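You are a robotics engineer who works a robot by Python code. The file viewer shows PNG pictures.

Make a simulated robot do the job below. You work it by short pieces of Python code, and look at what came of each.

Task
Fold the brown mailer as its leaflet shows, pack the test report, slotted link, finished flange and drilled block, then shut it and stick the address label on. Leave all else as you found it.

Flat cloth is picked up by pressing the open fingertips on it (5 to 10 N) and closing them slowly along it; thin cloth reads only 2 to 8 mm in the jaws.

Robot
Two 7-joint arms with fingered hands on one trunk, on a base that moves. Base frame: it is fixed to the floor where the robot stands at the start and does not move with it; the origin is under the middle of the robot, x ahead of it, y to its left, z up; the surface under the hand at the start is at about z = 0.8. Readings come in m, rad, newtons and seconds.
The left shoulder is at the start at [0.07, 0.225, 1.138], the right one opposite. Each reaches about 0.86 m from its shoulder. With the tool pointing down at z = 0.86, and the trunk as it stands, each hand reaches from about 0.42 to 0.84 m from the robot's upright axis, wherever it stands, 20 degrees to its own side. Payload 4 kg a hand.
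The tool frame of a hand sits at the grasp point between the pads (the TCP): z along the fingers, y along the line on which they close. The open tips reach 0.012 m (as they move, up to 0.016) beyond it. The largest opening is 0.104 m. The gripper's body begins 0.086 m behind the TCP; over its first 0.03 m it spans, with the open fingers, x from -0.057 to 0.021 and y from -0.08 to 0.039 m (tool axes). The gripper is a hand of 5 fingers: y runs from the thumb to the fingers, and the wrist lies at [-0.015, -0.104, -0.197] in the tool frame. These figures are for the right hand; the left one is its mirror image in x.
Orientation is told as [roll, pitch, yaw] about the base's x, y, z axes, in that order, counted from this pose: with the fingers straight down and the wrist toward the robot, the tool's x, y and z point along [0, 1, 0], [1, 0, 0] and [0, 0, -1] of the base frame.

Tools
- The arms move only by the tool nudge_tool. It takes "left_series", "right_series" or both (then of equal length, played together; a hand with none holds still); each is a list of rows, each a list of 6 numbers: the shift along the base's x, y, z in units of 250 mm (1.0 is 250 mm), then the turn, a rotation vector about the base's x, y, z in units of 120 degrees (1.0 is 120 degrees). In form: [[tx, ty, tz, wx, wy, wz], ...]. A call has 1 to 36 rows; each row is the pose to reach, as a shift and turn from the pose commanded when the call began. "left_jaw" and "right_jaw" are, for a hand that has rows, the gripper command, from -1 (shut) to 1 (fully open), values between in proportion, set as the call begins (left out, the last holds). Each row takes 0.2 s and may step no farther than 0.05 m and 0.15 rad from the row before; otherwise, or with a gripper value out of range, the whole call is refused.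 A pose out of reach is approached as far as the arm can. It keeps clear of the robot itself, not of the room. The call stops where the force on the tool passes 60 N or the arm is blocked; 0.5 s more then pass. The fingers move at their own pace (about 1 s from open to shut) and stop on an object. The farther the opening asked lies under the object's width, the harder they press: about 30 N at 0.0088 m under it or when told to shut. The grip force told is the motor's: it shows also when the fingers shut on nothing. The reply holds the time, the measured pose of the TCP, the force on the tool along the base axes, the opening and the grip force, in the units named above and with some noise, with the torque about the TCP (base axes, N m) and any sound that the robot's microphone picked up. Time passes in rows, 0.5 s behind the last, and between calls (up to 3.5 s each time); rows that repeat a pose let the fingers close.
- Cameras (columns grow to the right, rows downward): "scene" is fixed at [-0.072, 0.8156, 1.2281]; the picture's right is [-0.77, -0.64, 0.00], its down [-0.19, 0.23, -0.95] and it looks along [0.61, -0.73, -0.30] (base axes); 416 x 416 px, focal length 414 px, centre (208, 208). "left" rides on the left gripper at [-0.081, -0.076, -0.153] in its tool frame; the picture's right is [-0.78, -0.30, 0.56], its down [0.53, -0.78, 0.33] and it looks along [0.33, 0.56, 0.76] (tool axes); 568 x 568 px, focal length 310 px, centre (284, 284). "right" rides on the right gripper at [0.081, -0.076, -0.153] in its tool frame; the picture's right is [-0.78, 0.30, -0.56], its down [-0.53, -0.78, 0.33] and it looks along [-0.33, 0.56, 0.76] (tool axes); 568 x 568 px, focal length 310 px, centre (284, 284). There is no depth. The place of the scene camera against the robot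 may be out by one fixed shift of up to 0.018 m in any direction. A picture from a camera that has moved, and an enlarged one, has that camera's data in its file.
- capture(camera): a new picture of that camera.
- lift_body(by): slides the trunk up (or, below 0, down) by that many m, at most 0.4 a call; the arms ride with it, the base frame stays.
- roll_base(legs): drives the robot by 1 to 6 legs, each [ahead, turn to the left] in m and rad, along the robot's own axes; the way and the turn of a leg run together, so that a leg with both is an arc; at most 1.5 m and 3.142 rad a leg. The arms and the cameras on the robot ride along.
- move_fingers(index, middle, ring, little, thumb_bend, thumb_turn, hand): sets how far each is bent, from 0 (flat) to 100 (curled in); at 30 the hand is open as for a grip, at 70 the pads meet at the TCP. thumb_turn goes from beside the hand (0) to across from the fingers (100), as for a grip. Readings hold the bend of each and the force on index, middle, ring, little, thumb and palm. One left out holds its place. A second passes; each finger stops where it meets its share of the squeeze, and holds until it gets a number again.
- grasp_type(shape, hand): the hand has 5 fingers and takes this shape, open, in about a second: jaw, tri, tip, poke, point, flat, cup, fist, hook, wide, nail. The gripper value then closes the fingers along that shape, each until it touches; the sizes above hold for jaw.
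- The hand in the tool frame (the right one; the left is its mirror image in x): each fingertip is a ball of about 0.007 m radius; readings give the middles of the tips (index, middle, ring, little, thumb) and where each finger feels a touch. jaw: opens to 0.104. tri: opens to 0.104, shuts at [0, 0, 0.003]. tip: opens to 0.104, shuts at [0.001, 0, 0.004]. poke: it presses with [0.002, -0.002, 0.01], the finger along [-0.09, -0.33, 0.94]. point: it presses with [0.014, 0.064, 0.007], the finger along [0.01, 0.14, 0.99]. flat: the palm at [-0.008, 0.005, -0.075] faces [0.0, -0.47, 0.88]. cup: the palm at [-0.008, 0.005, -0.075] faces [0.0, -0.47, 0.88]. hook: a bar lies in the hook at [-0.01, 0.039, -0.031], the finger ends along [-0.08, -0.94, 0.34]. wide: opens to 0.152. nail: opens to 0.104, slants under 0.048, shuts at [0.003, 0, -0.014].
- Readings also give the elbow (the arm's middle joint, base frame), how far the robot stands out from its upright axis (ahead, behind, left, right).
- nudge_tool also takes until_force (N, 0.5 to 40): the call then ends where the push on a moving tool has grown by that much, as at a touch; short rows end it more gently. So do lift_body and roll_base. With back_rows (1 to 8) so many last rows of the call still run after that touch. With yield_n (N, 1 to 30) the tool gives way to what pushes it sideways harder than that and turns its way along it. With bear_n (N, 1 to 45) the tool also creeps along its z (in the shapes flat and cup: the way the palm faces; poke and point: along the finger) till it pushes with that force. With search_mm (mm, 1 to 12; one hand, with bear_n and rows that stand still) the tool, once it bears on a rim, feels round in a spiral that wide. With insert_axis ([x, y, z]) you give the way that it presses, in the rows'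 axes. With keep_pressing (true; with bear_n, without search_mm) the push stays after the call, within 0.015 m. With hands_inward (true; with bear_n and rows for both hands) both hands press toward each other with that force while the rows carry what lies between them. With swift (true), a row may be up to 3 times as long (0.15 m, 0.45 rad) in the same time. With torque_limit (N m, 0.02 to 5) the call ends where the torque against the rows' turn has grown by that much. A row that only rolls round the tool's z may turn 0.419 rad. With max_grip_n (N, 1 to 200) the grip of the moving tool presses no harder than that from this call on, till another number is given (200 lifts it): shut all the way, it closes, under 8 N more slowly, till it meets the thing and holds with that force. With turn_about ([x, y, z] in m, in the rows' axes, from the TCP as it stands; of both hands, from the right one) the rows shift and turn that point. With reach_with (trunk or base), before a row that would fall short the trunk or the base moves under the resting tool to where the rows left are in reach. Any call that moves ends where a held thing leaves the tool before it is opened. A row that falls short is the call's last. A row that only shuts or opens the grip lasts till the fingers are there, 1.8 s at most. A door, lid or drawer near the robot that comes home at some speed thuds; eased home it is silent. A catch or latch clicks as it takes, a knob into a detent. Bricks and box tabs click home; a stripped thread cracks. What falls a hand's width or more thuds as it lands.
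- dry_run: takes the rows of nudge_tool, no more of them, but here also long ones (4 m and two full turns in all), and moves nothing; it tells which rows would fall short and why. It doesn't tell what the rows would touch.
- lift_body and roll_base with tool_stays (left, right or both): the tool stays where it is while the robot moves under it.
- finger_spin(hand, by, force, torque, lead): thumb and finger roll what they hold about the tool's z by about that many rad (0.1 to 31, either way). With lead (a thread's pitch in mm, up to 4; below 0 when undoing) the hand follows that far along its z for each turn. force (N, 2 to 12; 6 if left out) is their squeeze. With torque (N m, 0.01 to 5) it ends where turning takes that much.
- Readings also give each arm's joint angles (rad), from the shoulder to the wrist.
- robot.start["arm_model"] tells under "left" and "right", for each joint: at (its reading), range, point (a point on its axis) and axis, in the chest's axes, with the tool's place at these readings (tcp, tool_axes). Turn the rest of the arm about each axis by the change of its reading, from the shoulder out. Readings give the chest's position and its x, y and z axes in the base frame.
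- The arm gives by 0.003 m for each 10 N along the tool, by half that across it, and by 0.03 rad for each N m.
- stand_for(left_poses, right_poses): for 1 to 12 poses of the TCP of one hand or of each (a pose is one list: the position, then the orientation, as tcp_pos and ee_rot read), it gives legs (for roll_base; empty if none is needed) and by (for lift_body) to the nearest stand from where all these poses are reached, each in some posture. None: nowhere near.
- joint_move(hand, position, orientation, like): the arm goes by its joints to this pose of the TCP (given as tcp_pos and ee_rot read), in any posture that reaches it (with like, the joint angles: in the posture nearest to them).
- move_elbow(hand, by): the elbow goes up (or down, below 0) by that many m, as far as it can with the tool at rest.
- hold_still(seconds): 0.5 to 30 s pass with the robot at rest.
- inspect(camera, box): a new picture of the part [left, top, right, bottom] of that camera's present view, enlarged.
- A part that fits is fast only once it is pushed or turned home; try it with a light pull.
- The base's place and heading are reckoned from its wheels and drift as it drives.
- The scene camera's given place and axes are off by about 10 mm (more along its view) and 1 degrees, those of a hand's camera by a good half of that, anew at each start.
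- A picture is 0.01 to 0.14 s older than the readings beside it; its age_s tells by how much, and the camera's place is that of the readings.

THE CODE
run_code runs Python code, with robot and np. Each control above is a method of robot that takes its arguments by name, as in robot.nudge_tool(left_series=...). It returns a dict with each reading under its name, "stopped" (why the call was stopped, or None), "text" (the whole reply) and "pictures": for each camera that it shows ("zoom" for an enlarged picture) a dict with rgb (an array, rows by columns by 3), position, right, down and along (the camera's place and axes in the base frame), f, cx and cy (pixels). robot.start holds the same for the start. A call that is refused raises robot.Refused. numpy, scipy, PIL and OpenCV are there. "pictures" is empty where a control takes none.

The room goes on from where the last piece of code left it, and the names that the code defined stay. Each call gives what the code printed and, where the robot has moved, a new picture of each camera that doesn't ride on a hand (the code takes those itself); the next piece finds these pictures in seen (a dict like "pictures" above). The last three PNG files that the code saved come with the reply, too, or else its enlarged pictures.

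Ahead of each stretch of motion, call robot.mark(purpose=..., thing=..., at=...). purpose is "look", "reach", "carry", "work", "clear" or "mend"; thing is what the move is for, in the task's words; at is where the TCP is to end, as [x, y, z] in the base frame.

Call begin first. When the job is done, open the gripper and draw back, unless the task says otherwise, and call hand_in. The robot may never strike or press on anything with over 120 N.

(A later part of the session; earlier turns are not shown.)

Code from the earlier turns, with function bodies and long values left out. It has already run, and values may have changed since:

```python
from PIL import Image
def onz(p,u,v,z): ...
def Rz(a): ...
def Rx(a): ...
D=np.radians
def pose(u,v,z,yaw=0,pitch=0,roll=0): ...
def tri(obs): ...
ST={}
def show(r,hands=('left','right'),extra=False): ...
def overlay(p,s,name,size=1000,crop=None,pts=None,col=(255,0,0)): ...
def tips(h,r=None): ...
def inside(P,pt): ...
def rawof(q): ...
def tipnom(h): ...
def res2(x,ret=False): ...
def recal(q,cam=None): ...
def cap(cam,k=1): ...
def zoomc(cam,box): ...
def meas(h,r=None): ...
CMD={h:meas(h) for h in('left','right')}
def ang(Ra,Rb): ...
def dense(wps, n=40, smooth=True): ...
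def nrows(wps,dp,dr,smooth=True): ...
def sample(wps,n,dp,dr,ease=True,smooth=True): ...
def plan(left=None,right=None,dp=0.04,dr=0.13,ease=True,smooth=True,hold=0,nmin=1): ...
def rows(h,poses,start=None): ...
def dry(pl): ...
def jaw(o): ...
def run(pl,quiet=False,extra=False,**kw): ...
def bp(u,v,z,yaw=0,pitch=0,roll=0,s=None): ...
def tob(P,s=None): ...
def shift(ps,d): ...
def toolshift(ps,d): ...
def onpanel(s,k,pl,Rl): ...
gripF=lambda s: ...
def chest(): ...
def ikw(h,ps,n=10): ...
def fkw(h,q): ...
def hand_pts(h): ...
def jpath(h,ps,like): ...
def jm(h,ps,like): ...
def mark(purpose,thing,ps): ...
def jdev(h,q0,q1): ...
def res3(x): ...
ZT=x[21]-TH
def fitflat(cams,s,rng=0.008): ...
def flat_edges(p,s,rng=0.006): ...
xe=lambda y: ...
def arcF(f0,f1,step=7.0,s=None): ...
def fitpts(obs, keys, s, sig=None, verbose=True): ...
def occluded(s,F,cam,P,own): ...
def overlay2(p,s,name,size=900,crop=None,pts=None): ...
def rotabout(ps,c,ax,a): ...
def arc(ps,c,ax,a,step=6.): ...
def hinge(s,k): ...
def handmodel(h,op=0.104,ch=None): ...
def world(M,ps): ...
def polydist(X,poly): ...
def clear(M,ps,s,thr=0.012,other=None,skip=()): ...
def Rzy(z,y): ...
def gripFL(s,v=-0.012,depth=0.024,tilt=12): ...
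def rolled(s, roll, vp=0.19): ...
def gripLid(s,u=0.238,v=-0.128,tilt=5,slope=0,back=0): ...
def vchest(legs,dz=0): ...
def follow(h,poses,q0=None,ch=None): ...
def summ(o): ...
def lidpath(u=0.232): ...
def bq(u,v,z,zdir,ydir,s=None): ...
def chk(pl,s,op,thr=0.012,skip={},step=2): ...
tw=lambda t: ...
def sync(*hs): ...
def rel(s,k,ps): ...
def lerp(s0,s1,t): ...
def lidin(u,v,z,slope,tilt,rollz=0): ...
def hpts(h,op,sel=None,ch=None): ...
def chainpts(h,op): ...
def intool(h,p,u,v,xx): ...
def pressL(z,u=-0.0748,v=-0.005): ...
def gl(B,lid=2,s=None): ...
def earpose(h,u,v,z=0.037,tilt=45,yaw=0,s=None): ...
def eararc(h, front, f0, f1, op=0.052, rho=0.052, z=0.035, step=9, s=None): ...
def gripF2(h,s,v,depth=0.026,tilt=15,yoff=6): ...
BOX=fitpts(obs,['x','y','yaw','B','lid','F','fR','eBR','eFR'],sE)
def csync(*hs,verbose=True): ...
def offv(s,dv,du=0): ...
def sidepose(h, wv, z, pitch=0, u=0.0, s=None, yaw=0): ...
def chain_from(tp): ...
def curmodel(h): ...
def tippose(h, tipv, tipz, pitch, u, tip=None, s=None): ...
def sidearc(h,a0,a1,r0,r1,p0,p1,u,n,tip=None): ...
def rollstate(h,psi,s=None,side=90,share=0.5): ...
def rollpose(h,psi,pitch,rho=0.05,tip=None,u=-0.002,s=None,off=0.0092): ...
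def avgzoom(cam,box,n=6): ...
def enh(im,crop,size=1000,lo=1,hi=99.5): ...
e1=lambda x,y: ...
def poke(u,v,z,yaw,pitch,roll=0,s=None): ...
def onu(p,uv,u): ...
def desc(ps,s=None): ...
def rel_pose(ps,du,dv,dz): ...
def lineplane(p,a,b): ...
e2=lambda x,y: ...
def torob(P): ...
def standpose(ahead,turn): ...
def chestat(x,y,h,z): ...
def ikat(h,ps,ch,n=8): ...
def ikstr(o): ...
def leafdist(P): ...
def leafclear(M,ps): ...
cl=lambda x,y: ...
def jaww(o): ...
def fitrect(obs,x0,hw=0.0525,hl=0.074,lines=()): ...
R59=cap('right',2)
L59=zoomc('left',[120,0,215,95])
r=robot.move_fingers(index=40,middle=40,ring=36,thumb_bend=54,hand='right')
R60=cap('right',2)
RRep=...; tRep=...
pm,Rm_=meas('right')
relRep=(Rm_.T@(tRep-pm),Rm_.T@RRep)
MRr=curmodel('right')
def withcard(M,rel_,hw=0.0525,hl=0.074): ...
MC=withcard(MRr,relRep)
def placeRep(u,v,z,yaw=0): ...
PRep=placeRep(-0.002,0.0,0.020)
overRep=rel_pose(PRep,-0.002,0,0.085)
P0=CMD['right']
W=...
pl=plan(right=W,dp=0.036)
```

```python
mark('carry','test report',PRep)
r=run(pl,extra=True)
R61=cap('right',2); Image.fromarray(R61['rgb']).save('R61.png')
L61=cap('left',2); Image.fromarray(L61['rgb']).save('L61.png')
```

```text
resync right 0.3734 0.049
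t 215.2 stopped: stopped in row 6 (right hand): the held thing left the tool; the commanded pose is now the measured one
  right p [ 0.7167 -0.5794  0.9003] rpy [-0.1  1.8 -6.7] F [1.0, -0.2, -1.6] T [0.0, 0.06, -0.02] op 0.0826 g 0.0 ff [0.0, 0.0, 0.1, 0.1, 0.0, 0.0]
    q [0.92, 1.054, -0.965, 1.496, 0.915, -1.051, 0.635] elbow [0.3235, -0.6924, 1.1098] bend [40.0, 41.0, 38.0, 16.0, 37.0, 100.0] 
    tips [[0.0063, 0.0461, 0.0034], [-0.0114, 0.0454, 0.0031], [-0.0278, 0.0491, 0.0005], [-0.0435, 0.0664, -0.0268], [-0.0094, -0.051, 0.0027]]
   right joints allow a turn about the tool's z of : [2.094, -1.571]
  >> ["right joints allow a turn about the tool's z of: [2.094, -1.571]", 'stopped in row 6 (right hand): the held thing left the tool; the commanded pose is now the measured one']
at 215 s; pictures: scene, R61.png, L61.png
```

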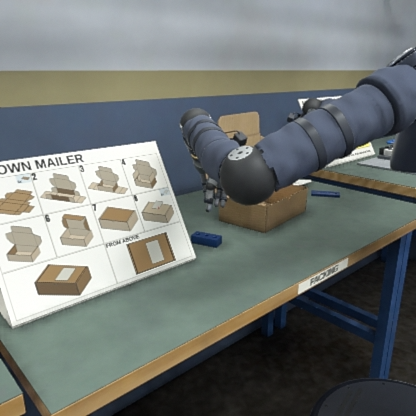

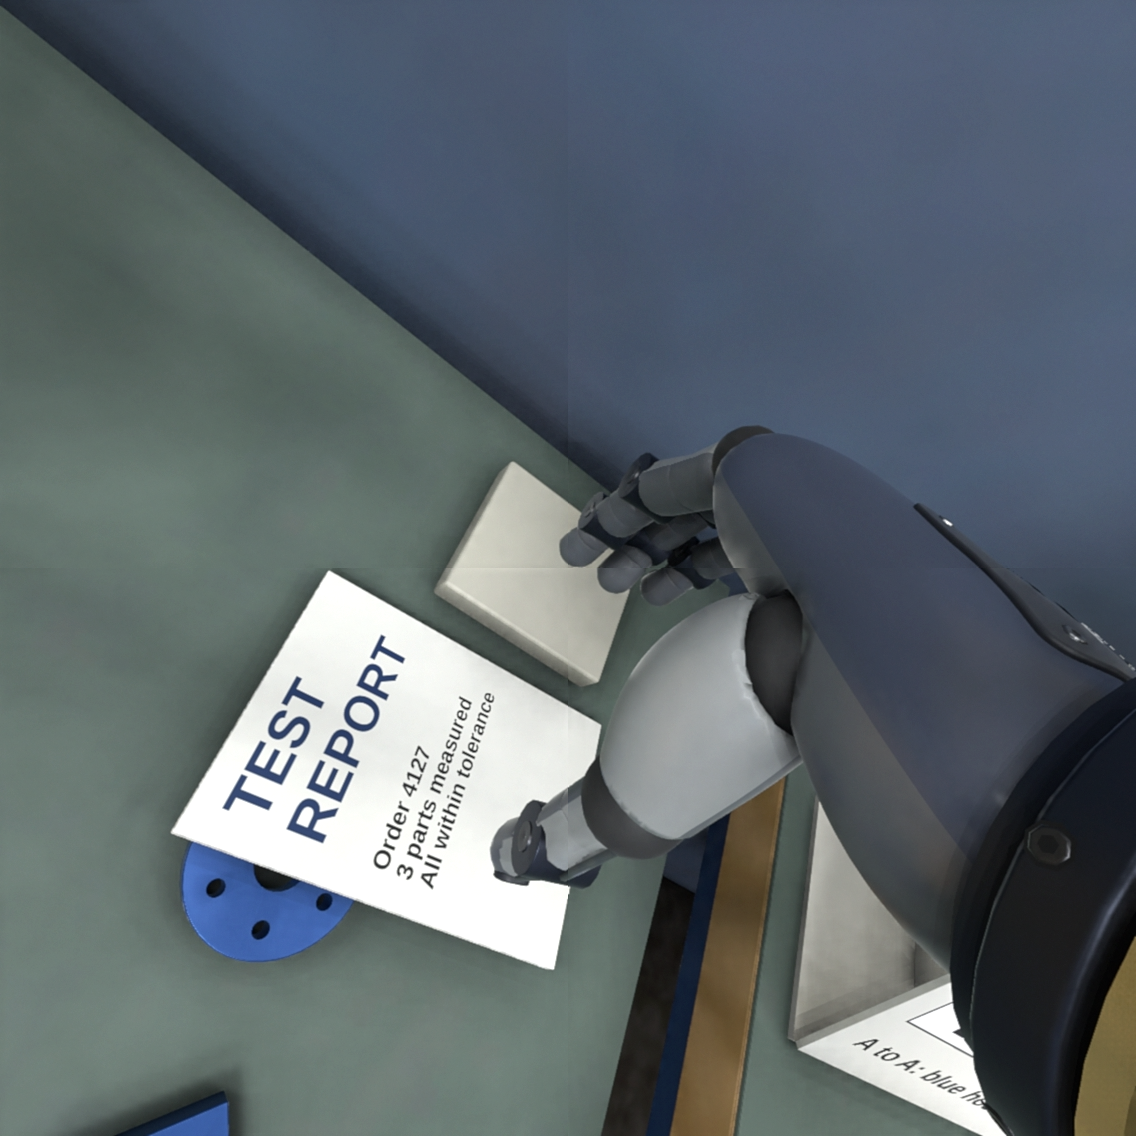

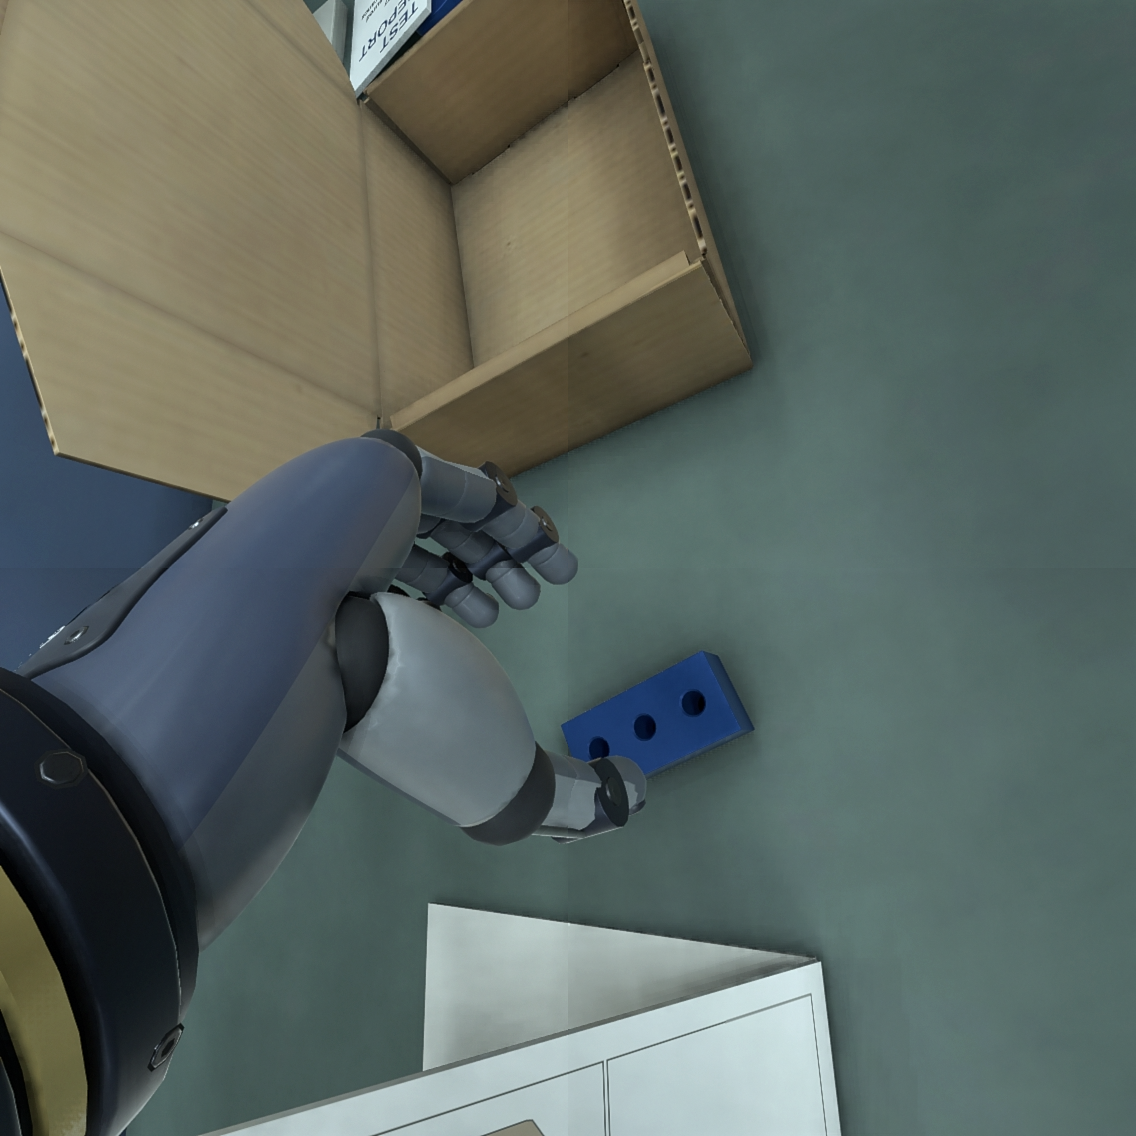

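```python
RRep,tRep=fitrect([(R61,(1,1),(329,571)),(R61,(-1,1),(172,831)),(R61,(-1,-1),(552,968)),(L61,(1,1),(351,88))],[0.70,-0.58,0.81,0.05,0.1,0],lines=[(R61,(1,1),(1,-1),(600,724)),(R61,(-1,-1),(1,-1),(569,888)),(L61,(1,1),(-1,1),(425,8))])
RS=np.array([onz(R61,*uv,0.8145) for uv in [(511,462),(439,585),(596,678)]]); print('riser',RS.round(4),np.degrees(np.arctan2(*(RS[0]-RS[1])[1::-1])))
print('flange holes',[onz(R61,*uv,0.810).round(4) for uv in [(215,887),(261,930),(324,902)]],'centre',onz(R61,280,868,0.81).round(4))
Zb=zoomc('right',[70,380,200,510]); Image.fromarray(Zb['rgb']).resize((900,900),Image.BICUBIC).save('e1.png')
Za=avgzoom('left',[150,0,245,95],3); enh(Za['rgb'],(0,0,568,568),900).save('e2.png')
```

```text
centre [ 0.6948 -0.5842  0.8108] ypr [-4.3  6.6  0.8] res [ 0.5 -0.   0.6  2.  -0.2  1.4 -5.1  6.5 -0.5 -0.3 -0.5]
   (1, 1) [ 0.7525 -0.5143  0.8059]
   (-1, 1) [ 0.6485 -0.5065  0.8179]
   (-1, -1) [ 0.6372 -0.654   0.8158]
   (1, -1) [ 0.7412 -0.6618  0.8038]
riser [[ 0.8437 -0.5682  0.8145]
 [ 0.7647 -0.5566  0.8145]
 [ 0.7575 -0.6455  0.8145]] -8.310644496866878
flange holes [array([ 0.6371, -0.5257,  0.81  ]), array([ 0.6286, -0.5444,  0.81  ]), array([ 0.6403, -0.5606,  0.81  ])] centre [ 0.6467 -0.5422  0.81  ]
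at 215 s; pictures: e1.png, e2.png
```

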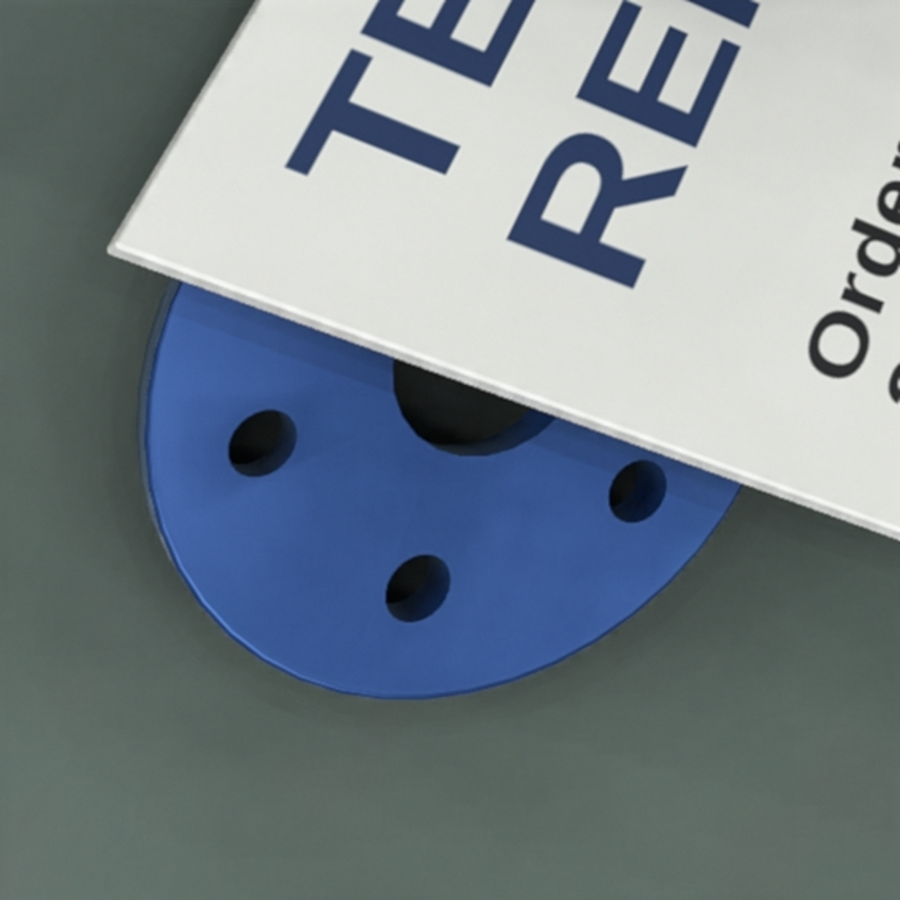

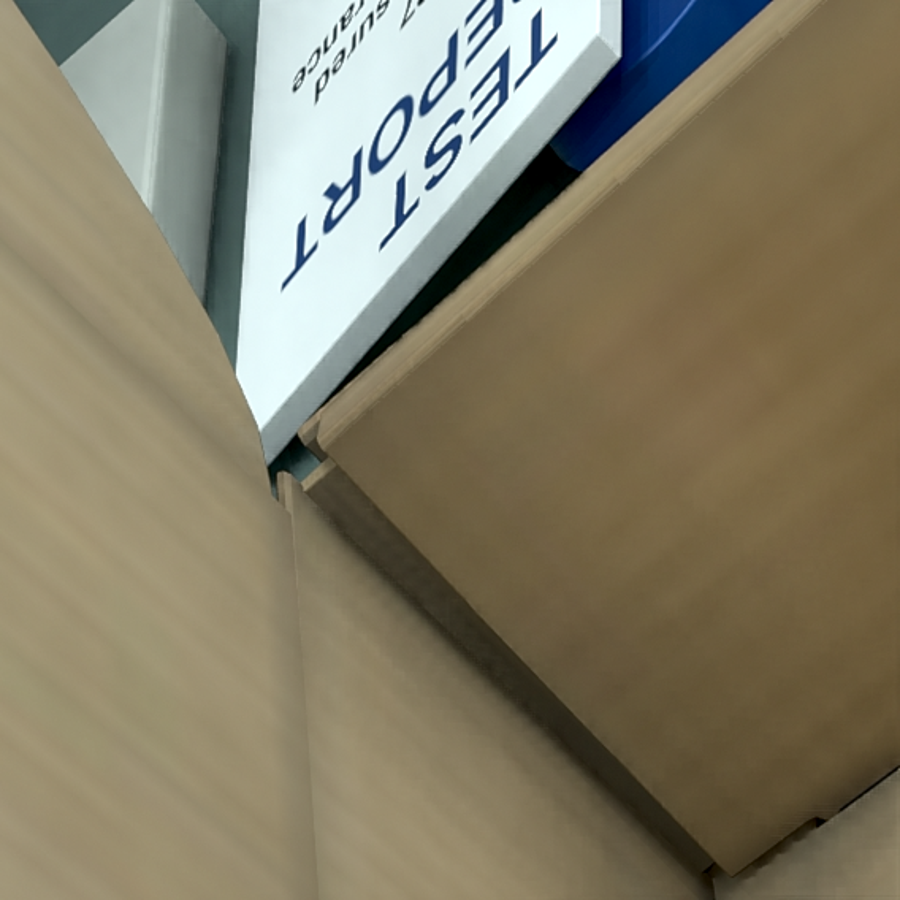

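```python
RRep,tRep=fitrect([(R61,(1,1),(329,571)),(R61,(-1,1),(173,829)),(R61,(-1,-1),(552,968)),(Za,(-1,1),(600*568/900,37*568/900))],[0.70,-0.58,0.81,0.05,0.1,0],lines=[(R61,(1,1),(1,-1),(600,724)),(R61,(-1,-1),(1,-1),(569,888)),(Za,(1,1),(-1,1),(260*568/900,430*568/900)),(Za,(1,1),(1,-1),(238*568/900,370*568/900))])
csync('right')
yawR=np.degrees(np.arctan2(RRep[1,0],RRep[0,0]))
edge=RRep@[0.0525,-0.004,0]+tRep; print(edge,yawR)
Rg=pose(0,0,0,yawR,-3)[1]
tipI=np.array([0.0,0.065,0.001])
GRep=(np.r_[edge[:2]+Rz(D(yawR))[:2,0]*0.0065,ZT+0.0075]-Rg@tipI,Rg); print(GRep[0])
mark('mend','test report',GRep)
pl=plan(right=[shift(GRep,[0,0,0.05]),shift(GRep,[0,0,0.022])],dp=0.025)
r=run(pl,right_jaw=jaww(0.117),extra=True)
print(tips('right').round(4))
R62=cap('right',2); Image.fromarray(R62['rgb']).save('R62.png')
```

```text
centre [ 0.6955 -0.5841  0.8094] ypr [-4.7  8.1  0.1] res [-0.4  1.2  0.3 -0.6  0.4  0.1  0.4 -0.4  0.7 -0.7  0.9 -1.8]
   (1, 1) [ 0.7533 -0.5145  0.8022]
   (-1, 1) [ 0.6497 -0.5061  0.8169]
   (-1, -1) [ 0.6377 -0.6536  0.8167]
   (1, -1) [ 0.7413 -0.662   0.802 ]
  cmd-meas right [-2.  -0.3  1.1] [-0.4  0.4  0. ]
[ 0.747  -0.5923  0.8021] -4.656004080219445
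[ 0.6888 -0.5875  0.8118]
  err right [ 0.5 -1.  -0.3] 0.9
t 216.6 stopped: None
  right p [ 0.6893 -0.5885  0.8335] rpy [ 0.6  2.3 -4.8] F [0.4, -0.4, 0.6] T [0.01, 0.04, 0.05] op 0.1159 g 0.1 ff [0.1, 0.0, 0.0, 0.0, 0.1, 0.1]
    q [0.773, 1.08, -0.983, 1.485, 0.897, -0.881, 0.635] elbow [0.3033, -0.7007, 1.0929] bend [27.0, 27.0, 26.0, 22.0, 14.0, 97.0] 
    tips [[0.006, 0.0649, -0.0011], [-0.0113, 0.0645, 0.0008], [-0.0277, 0.0661, -0.0026], [-0.0428, 0.0627, -0.0233], [0.0004, -0.0663, -0.0023]]
   right joints allow a turn about the tool's z of : [2.269, -1.571]
  >> ["right joints allow a turn about the tool's z of: [2.269, -1.571]"]
[[ 0.7545 -0.5879  0.832 ]
 [ 0.7526 -0.6051  0.8299]
 [ 0.7529 -0.6216  0.8331]
 [ 0.7491 -0.6367  0.8538]
 [ 0.6234 -0.5826  0.8385]]
at 217 s; pictures: scene, R62.png
```

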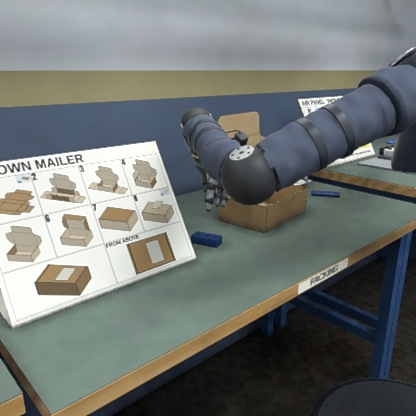

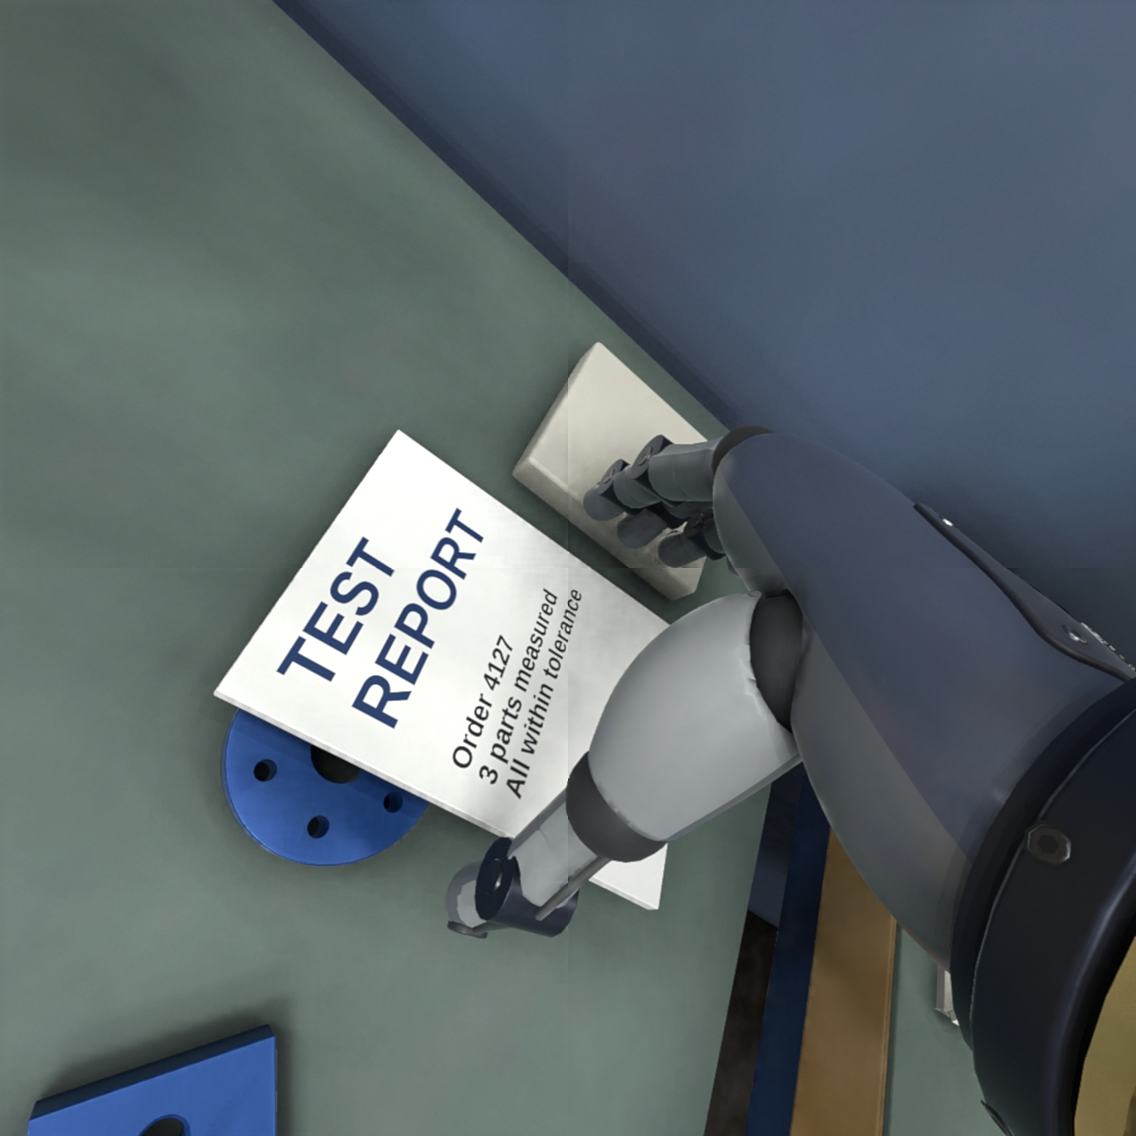

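```python
print('report far edge',[onz(R62,*uv,0.8048).round(4) for uv in [(399,430),(668,622)]],tri([(R62,(399,430)),(R61,(329,571))]))
print('near',tri([(R62,(215,691)),(R61,(173,829))]),tri([(R62,(657,907)),(R61,(552,968))]))
print('riser bottom',[onz(R62,*uv,ZT).round(4) for uv in [(514,472),(672,600)]],'top',[onz(R62,*uv,0.8145).round(4) for uv in [(526,459),(697,588)]])
Zb=avgzoom('right',[260,205,370,315],2); enh(Zb['rgb'],(0,0,568,568),900).save('e1.png')
```

```text
report far edge [array([ 0.753 , -0.5137,  0.8048]), array([ 0.7418, -0.6432,  0.8048])] (array([ 0.7524, -0.5139,  0.8056]), [0.00023529627615533074, 0.0002352962761553177])
near (array([ 0.6494, -0.5059,  0.8131]), [0.0004346860550550011, 0.0004346860550547825]) (array([ 0.6376, -0.6538,  0.8161]), [4.514289122520102e-06, 4.514289122367524e-06])
riser bottom [array([ 0.7684, -0.5591,  0.7999]), array([ 0.7559, -0.6465,  0.7999])] top [array([ 0.7653, -0.5574,  0.8145]), array([ 0.7575, -0.6471,  0.8145])]
at 217 s; pictures: e1.png
```

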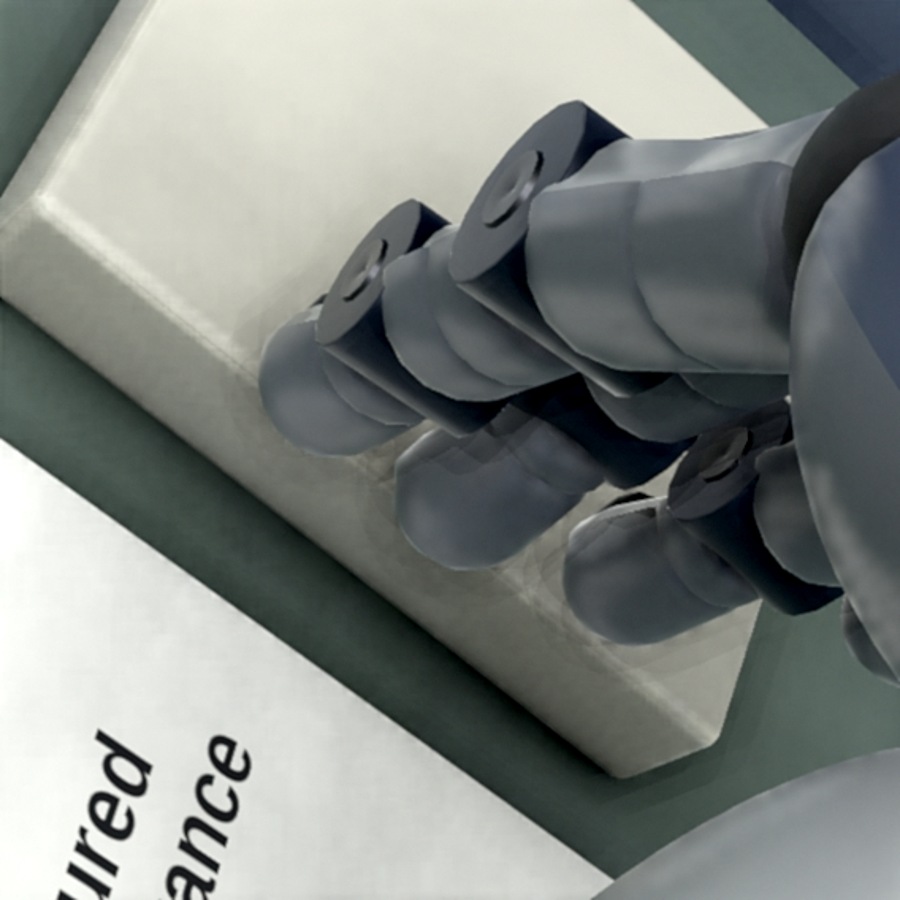

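```python
csync('right')
Rg=Rx(D(-4))@pose(0,0,0,-5.5,-3)[1]
T=np.array(ST['right_fingertips']); tc=(T[0]+T[1])/2
GRep=(np.array([0.7525,-0.5955,ZT+0.0060])-Rg@tc,Rg); print((T@Rg.T+GRep[0]).round(4))
W=[shift(GRep,[0,0,dz]) for dz in (0.018,0.012,0.007,0.003,0,-0.002)]
r=run({'right':W},until_force=4.5,extra=True)
print(tips('right').round(4))
R63=cap('right',2); Image.fromarray(R63['rgb']).save('R63.png')
Zb=avgzoom('right',[260,205,370,315],2); enh(Zb['rgb'],(0,0,568,568),900).save('e1.png')
```

```text
cmd-meas right [-0.5  0.7  0.4] [-0.1  0.1  0.1]
[[ 0.7536 -0.5869  0.8062]
 [ 0.7514 -0.6041  0.8056]
 [ 0.7516 -0.6204  0.81  ]
 [ 0.7479 -0.6337  0.8319]
 [ 0.6227 -0.5793  0.8138]]
  resync right 0.0128 0.002
t 218.2 stopped: stopped in row 5 (right hand): the force on the tool changed by as much as was asked; the commanded pose now lies on the row's line, as far along as the tool got
  right p [ 0.6878 -0.5877  0.8192] rpy [-4.   2.5 -5.6] F [-0.6, -0.2, 0.6] T [-0.02, -0.06, 0.04] op 0.116 g 0.0 ff [0.1, 0.7, 0.1, 0.1, 0.1, 0.1]
    q [0.77, 1.04, -1.004, 1.48, 0.773, -0.927, 0.693] elbow [0.3125, -0.6891, 1.0858] bend [27.0, 27.0, 26.0, 22.0, 14.0, 97.0] 
    tips [[0.006, 0.0649, -0.0011], [-0.011, 0.0659, 0.0006], [-0.0277, 0.0661, -0.0026], [-0.0428, 0.0627, -0.0233], [0.0004, -0.0663, -0.0023]]
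   right_touch : [None, [-0.0068, 0.0724, 0.0012], None, None, None]
   right joints allow a turn about the tool's z of : [2.094, -1.571]
  >> ["right joints allow a turn about the tool's z of: [2.094, -1.571]", "stopped in row 5 (right hand): the force on the tool changed by as much as was asked; the commanded pose now lies on the row's line, as far along as the tool got"]
[[ 0.7529 -0.588   0.817 ]
 [ 0.7523 -0.6051  0.8165]
 [ 0.751  -0.6215  0.8208]
 [ 0.7473 -0.6348  0.8427]
 [ 0.622  -0.5807  0.8244]]
at 218 s; pictures: scene, R63.png, e1.png
```

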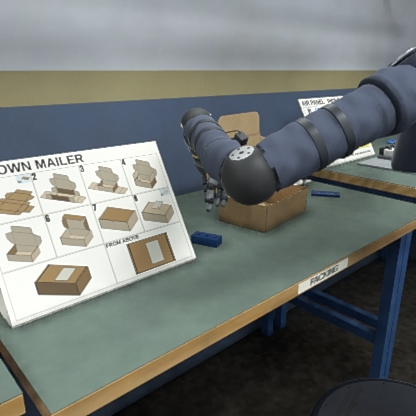

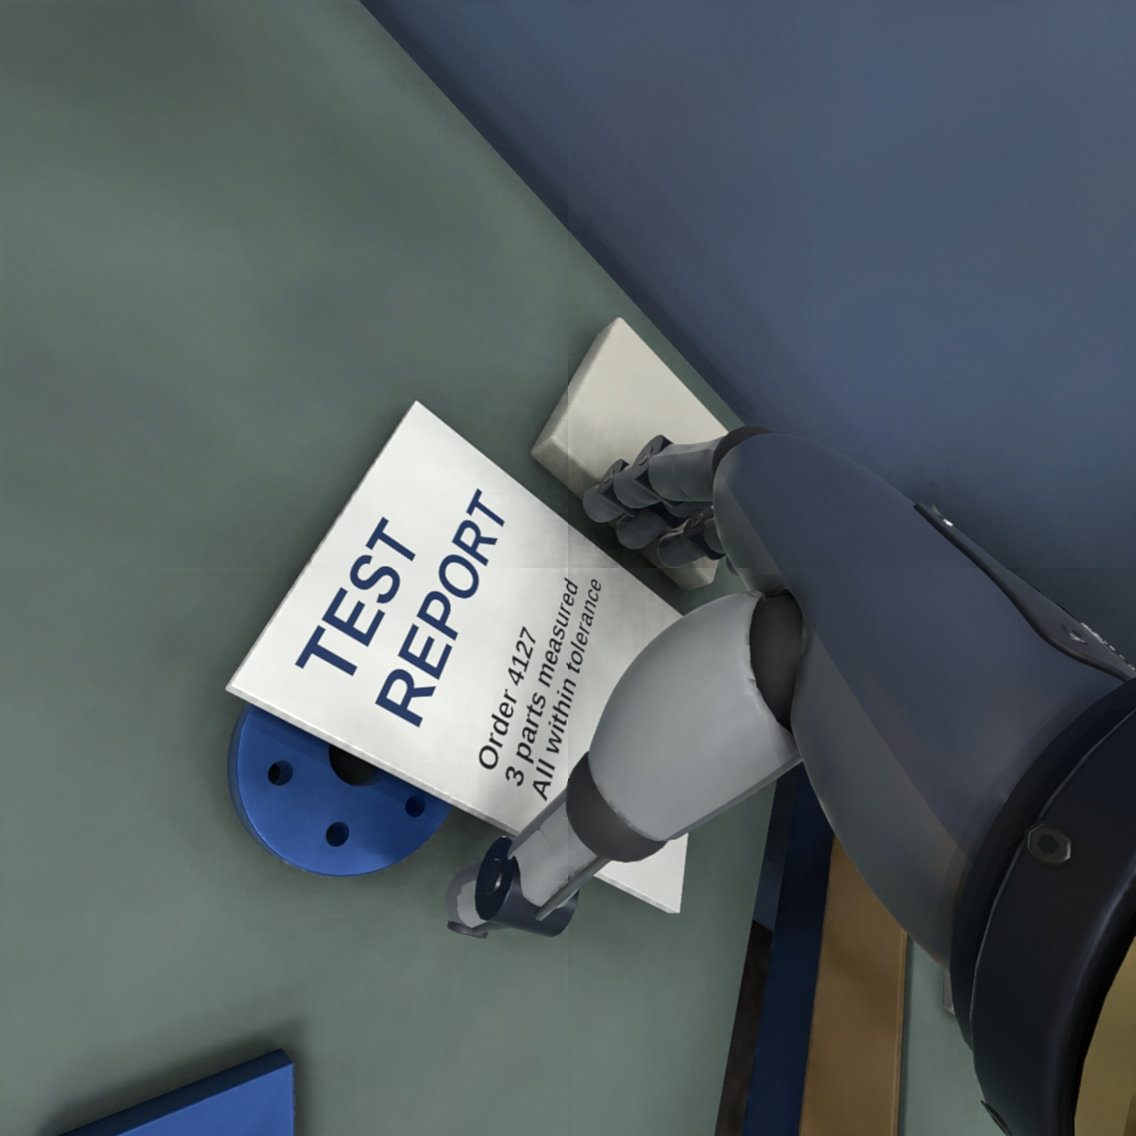

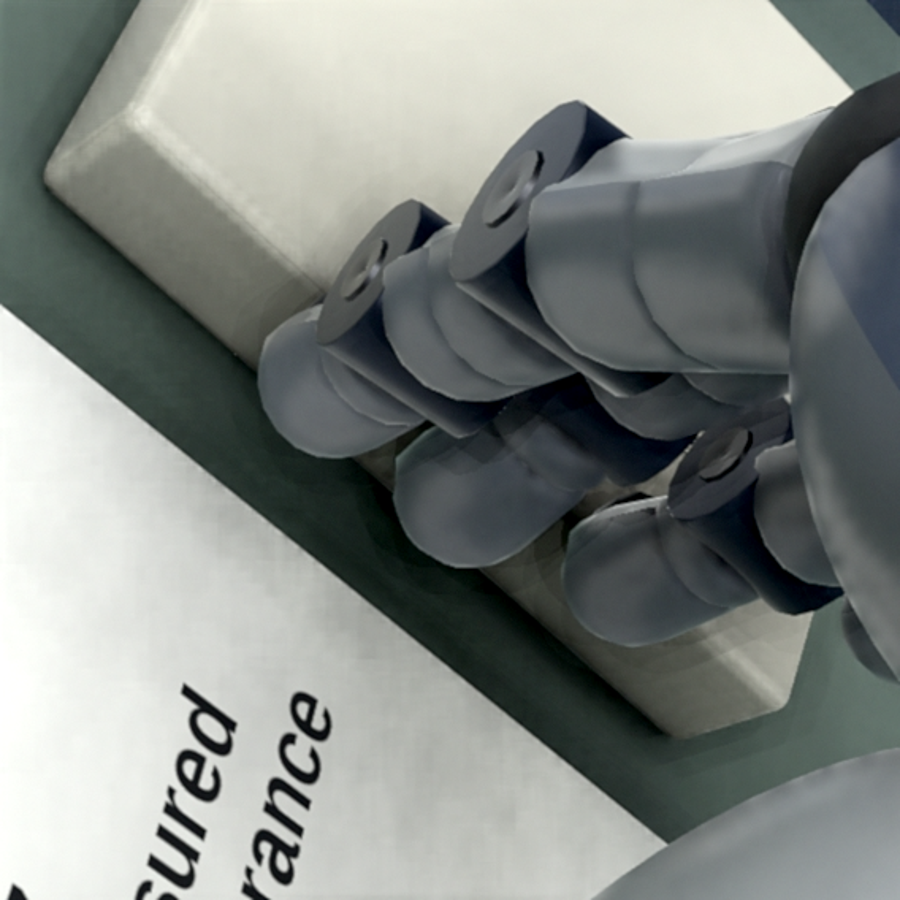

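```python
csync('right'); P0=CMD['right']; fw_=Rz(D(-7))[:,0]
W=[shift(P0,fw_*a+[0,0,dz]) for a,dz in ((-0.003,0.0),(-0.003,-0.0045),(0.003,-0.0055),(0.009,-0.006),(0.004,-0.0075),(0.002,-0.010),(0.0015,-0.0125))]
r=run({'right':W},until_force=4.5,extra=True)
print(tips('right').round(4))
R64=cap('right',2); Image.fromarray(R64['rgb']).save('R64.png')
Zb=avgzoom('right',[260,205,370,315],2); enh(Zb['rgb'],(0,0,568,568),900).save('e1.png')
```

```text
cmd-meas right [ 0.5  0.8 -0.3] [ 0.1 -0.1  0. ]
  err right [0.8 1.4 3.6] 0.5
t 220.2 stopped: None
  right p [ 0.6906 -0.5857  0.81  ] rpy [-4.   2.  -5.6] F [0.4, 0.3, 3.2] T [-0.05, -0.2, 0.0] op 0.1164 g 0.1 ff [0.0, 3.0, 0.1, 0.1, 0.0, 0.0]
    q [0.754, 1.023, -1.002, 1.459, 0.752, -0.902, 0.7] elbow [0.3093, -0.6869, 1.0799] bend [27.0, 26.0, 26.0, 22.0, 13.0, 97.0] 
    tips [[0.006, 0.0649, -0.0011], [-0.0111, 0.0658, 0.0007], [-0.0277, 0.0661, -0.0026], [-0.0428, 0.0627, -0.0233], [0.0004, -0.0663, -0.0023]]
   right_touch : [None, [-0.0066, 0.0697, 0.0083], None, None, None]
   right joints allow a turn about the tool's z of : [2.094, -1.571]
  >> ["right joints allow a turn about the tool's z of: [2.094, -1.571]"]
[[ 0.7558 -0.586   0.8084]
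 [ 0.755  -0.6032  0.8078]
 [ 0.7538 -0.6195  0.8122]
 [ 0.7499 -0.6328  0.834 ]
 [ 0.6248 -0.5787  0.8146]]
at 220 s; pictures: scene, R64.png, e1.png
```

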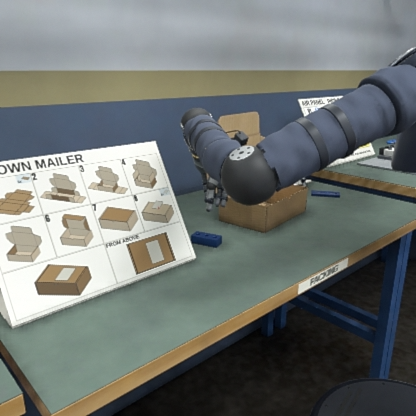

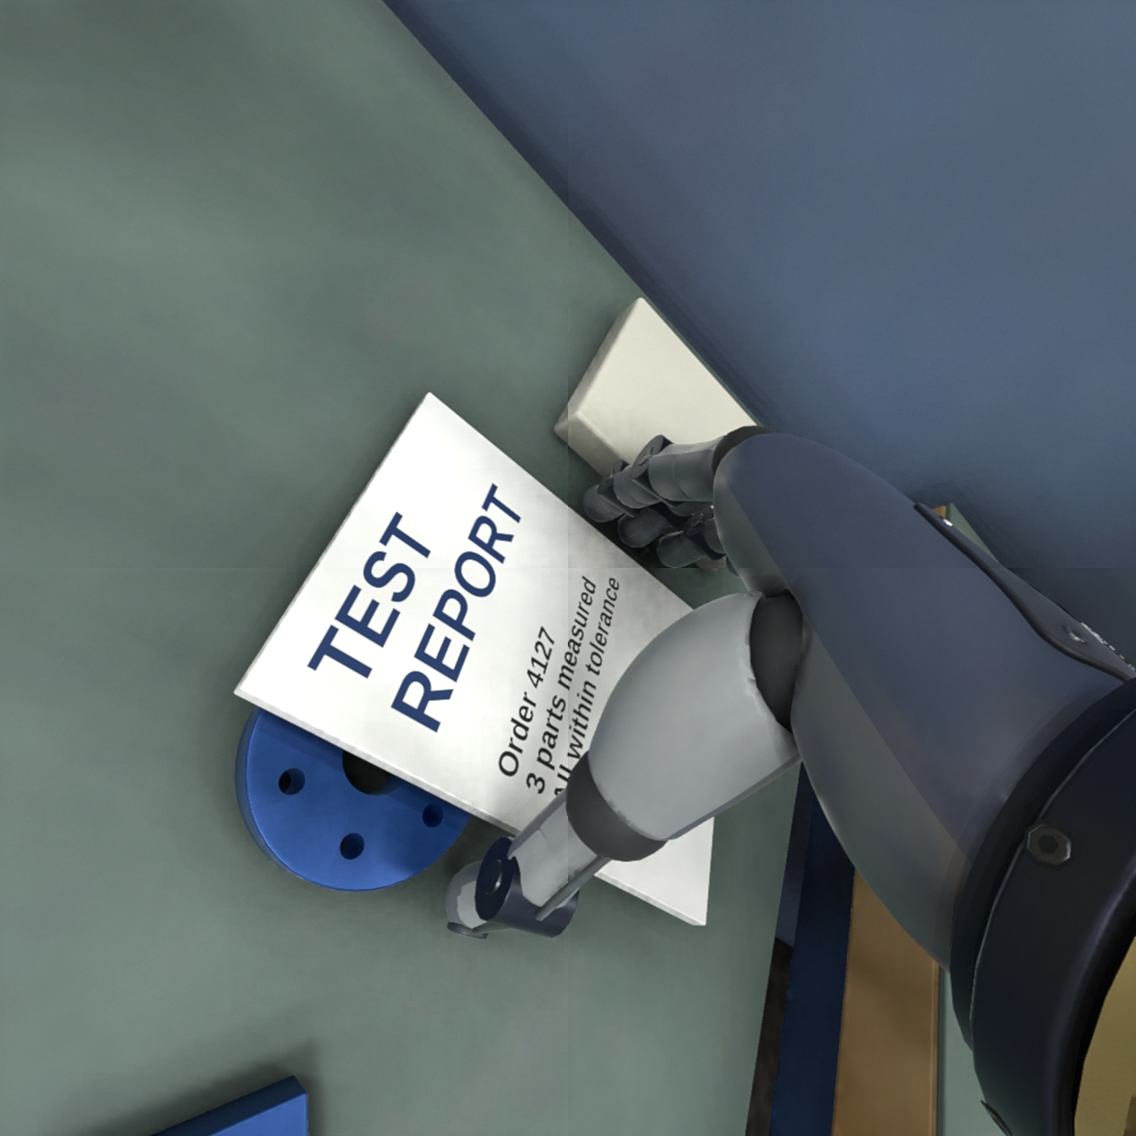

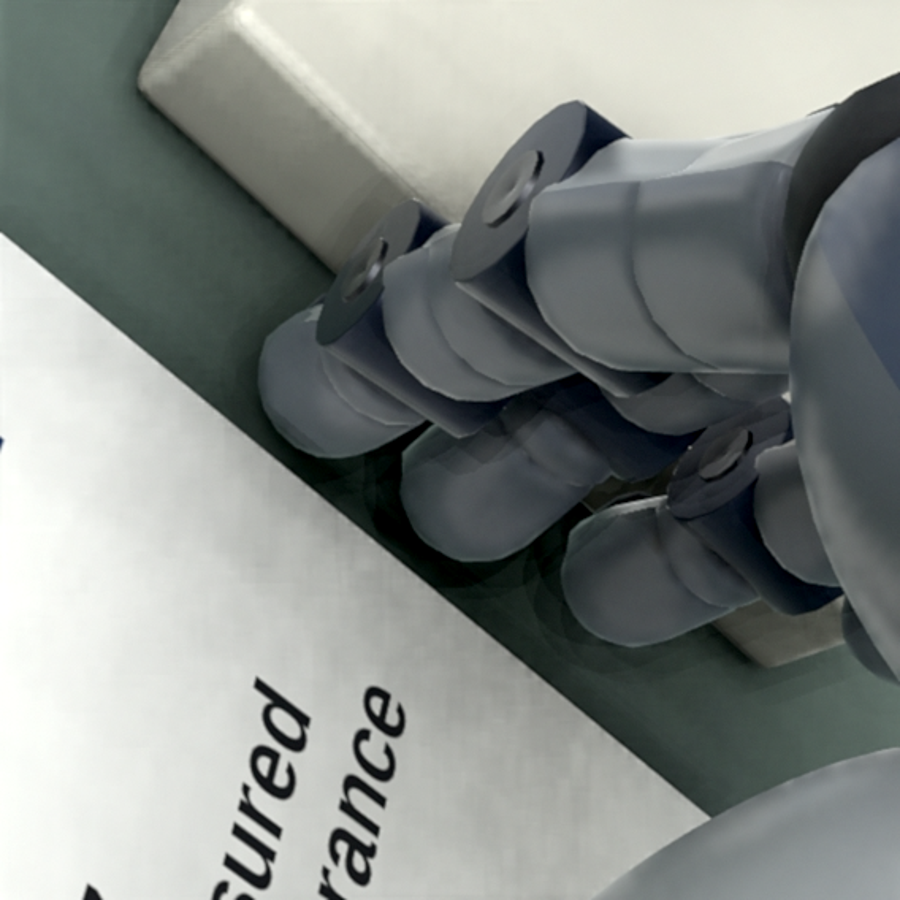

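```python
csync('right'); P0=CMD['right']
T=tips('right'); tc=(T[0]+T[1])/2
G2=rotabout(P0,tc,Rz(D(-5.5))[:,1],1.5); print((np.array(ST['right_fingertips'])@G2[1].T+G2[0]).round(4))
mark('reach','test report',G2)
r=run({'right':[G2]*5},right_jaw=-1,max_grip_n=9,extra=True)
print(tips('right').round(4))
R65=cap('right',2); Image.fromarray(R65['rgb']).save('R65.png')
Zb=avgzoom('right',[260,205,370,315],2); enh(Zb['rgb'],(0,0,568,568),900).save('e1.png')
Za=avgzoom('left',[150,0,245,95],3); enh(Za['rgb'],(0,0,568,568),900).save('e2.png')
```

```text
cmd-meas right [-0.9 -1.2 -3.3] [-0.1  0.5  0. ]
[[ 0.7548 -0.5872  0.8046]
 [ 0.754  -0.6043  0.804 ]
 [ 0.753  -0.6206  0.8084]
 [ 0.7498 -0.634   0.8303]
 [ 0.6241 -0.5799  0.8153]]
  err right [2.5 1.  3.7] 1.0
t 221.7 stopped: None
  right p [ 0.6922 -0.5859  0.8121] rpy [-4.1  3.  -5.4] F [2.3, -1.0, 4.7] T [-0.08, -0.35, 0.04] op 0.1065 g 8.6 ff [0.4, 4.4, 0.7, 0.1, 0.7, 0.0]
    q [0.77, 1.018, -1.002, 1.447, 0.78, -0.923, 0.67] elbow [0.3161, -0.6877, 1.0816] bend [30.0, 27.0, 37.0, 47.0, 34.0, 97.0] 
    tips [[0.0061, 0.0591, 0.0013], [-0.011, 0.0646, 0.0012], [-0.0277, 0.0507, 0.0001], [-0.0417, 0.0384, -0.0113], [0.0008, -0.061, 0.0004]]
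   right_touch : [[0.0064, 0.0551, 0.0068], [-0.0075, 0.0665, 0.0103], [-0.0267, 0.0503, 0.0064], None, [0.0014, -0.0513, -0.0057]]
   right joints allow a turn about the tool's z of : [2.094, -1.571]
  >> ["right joints allow a turn about the tool's z of: [2.094, -1.571]"]
[[ 0.7514 -0.5855  0.8073]
 [ 0.7554 -0.603   0.8083]
 [ 0.7401 -0.6182  0.8113]
 [ 0.7272 -0.6302  0.8243]
 [ 0.6316 -0.5794  0.8148]]
at 222 s; pictures: scene, R65.png, e1.png, e2.png
```

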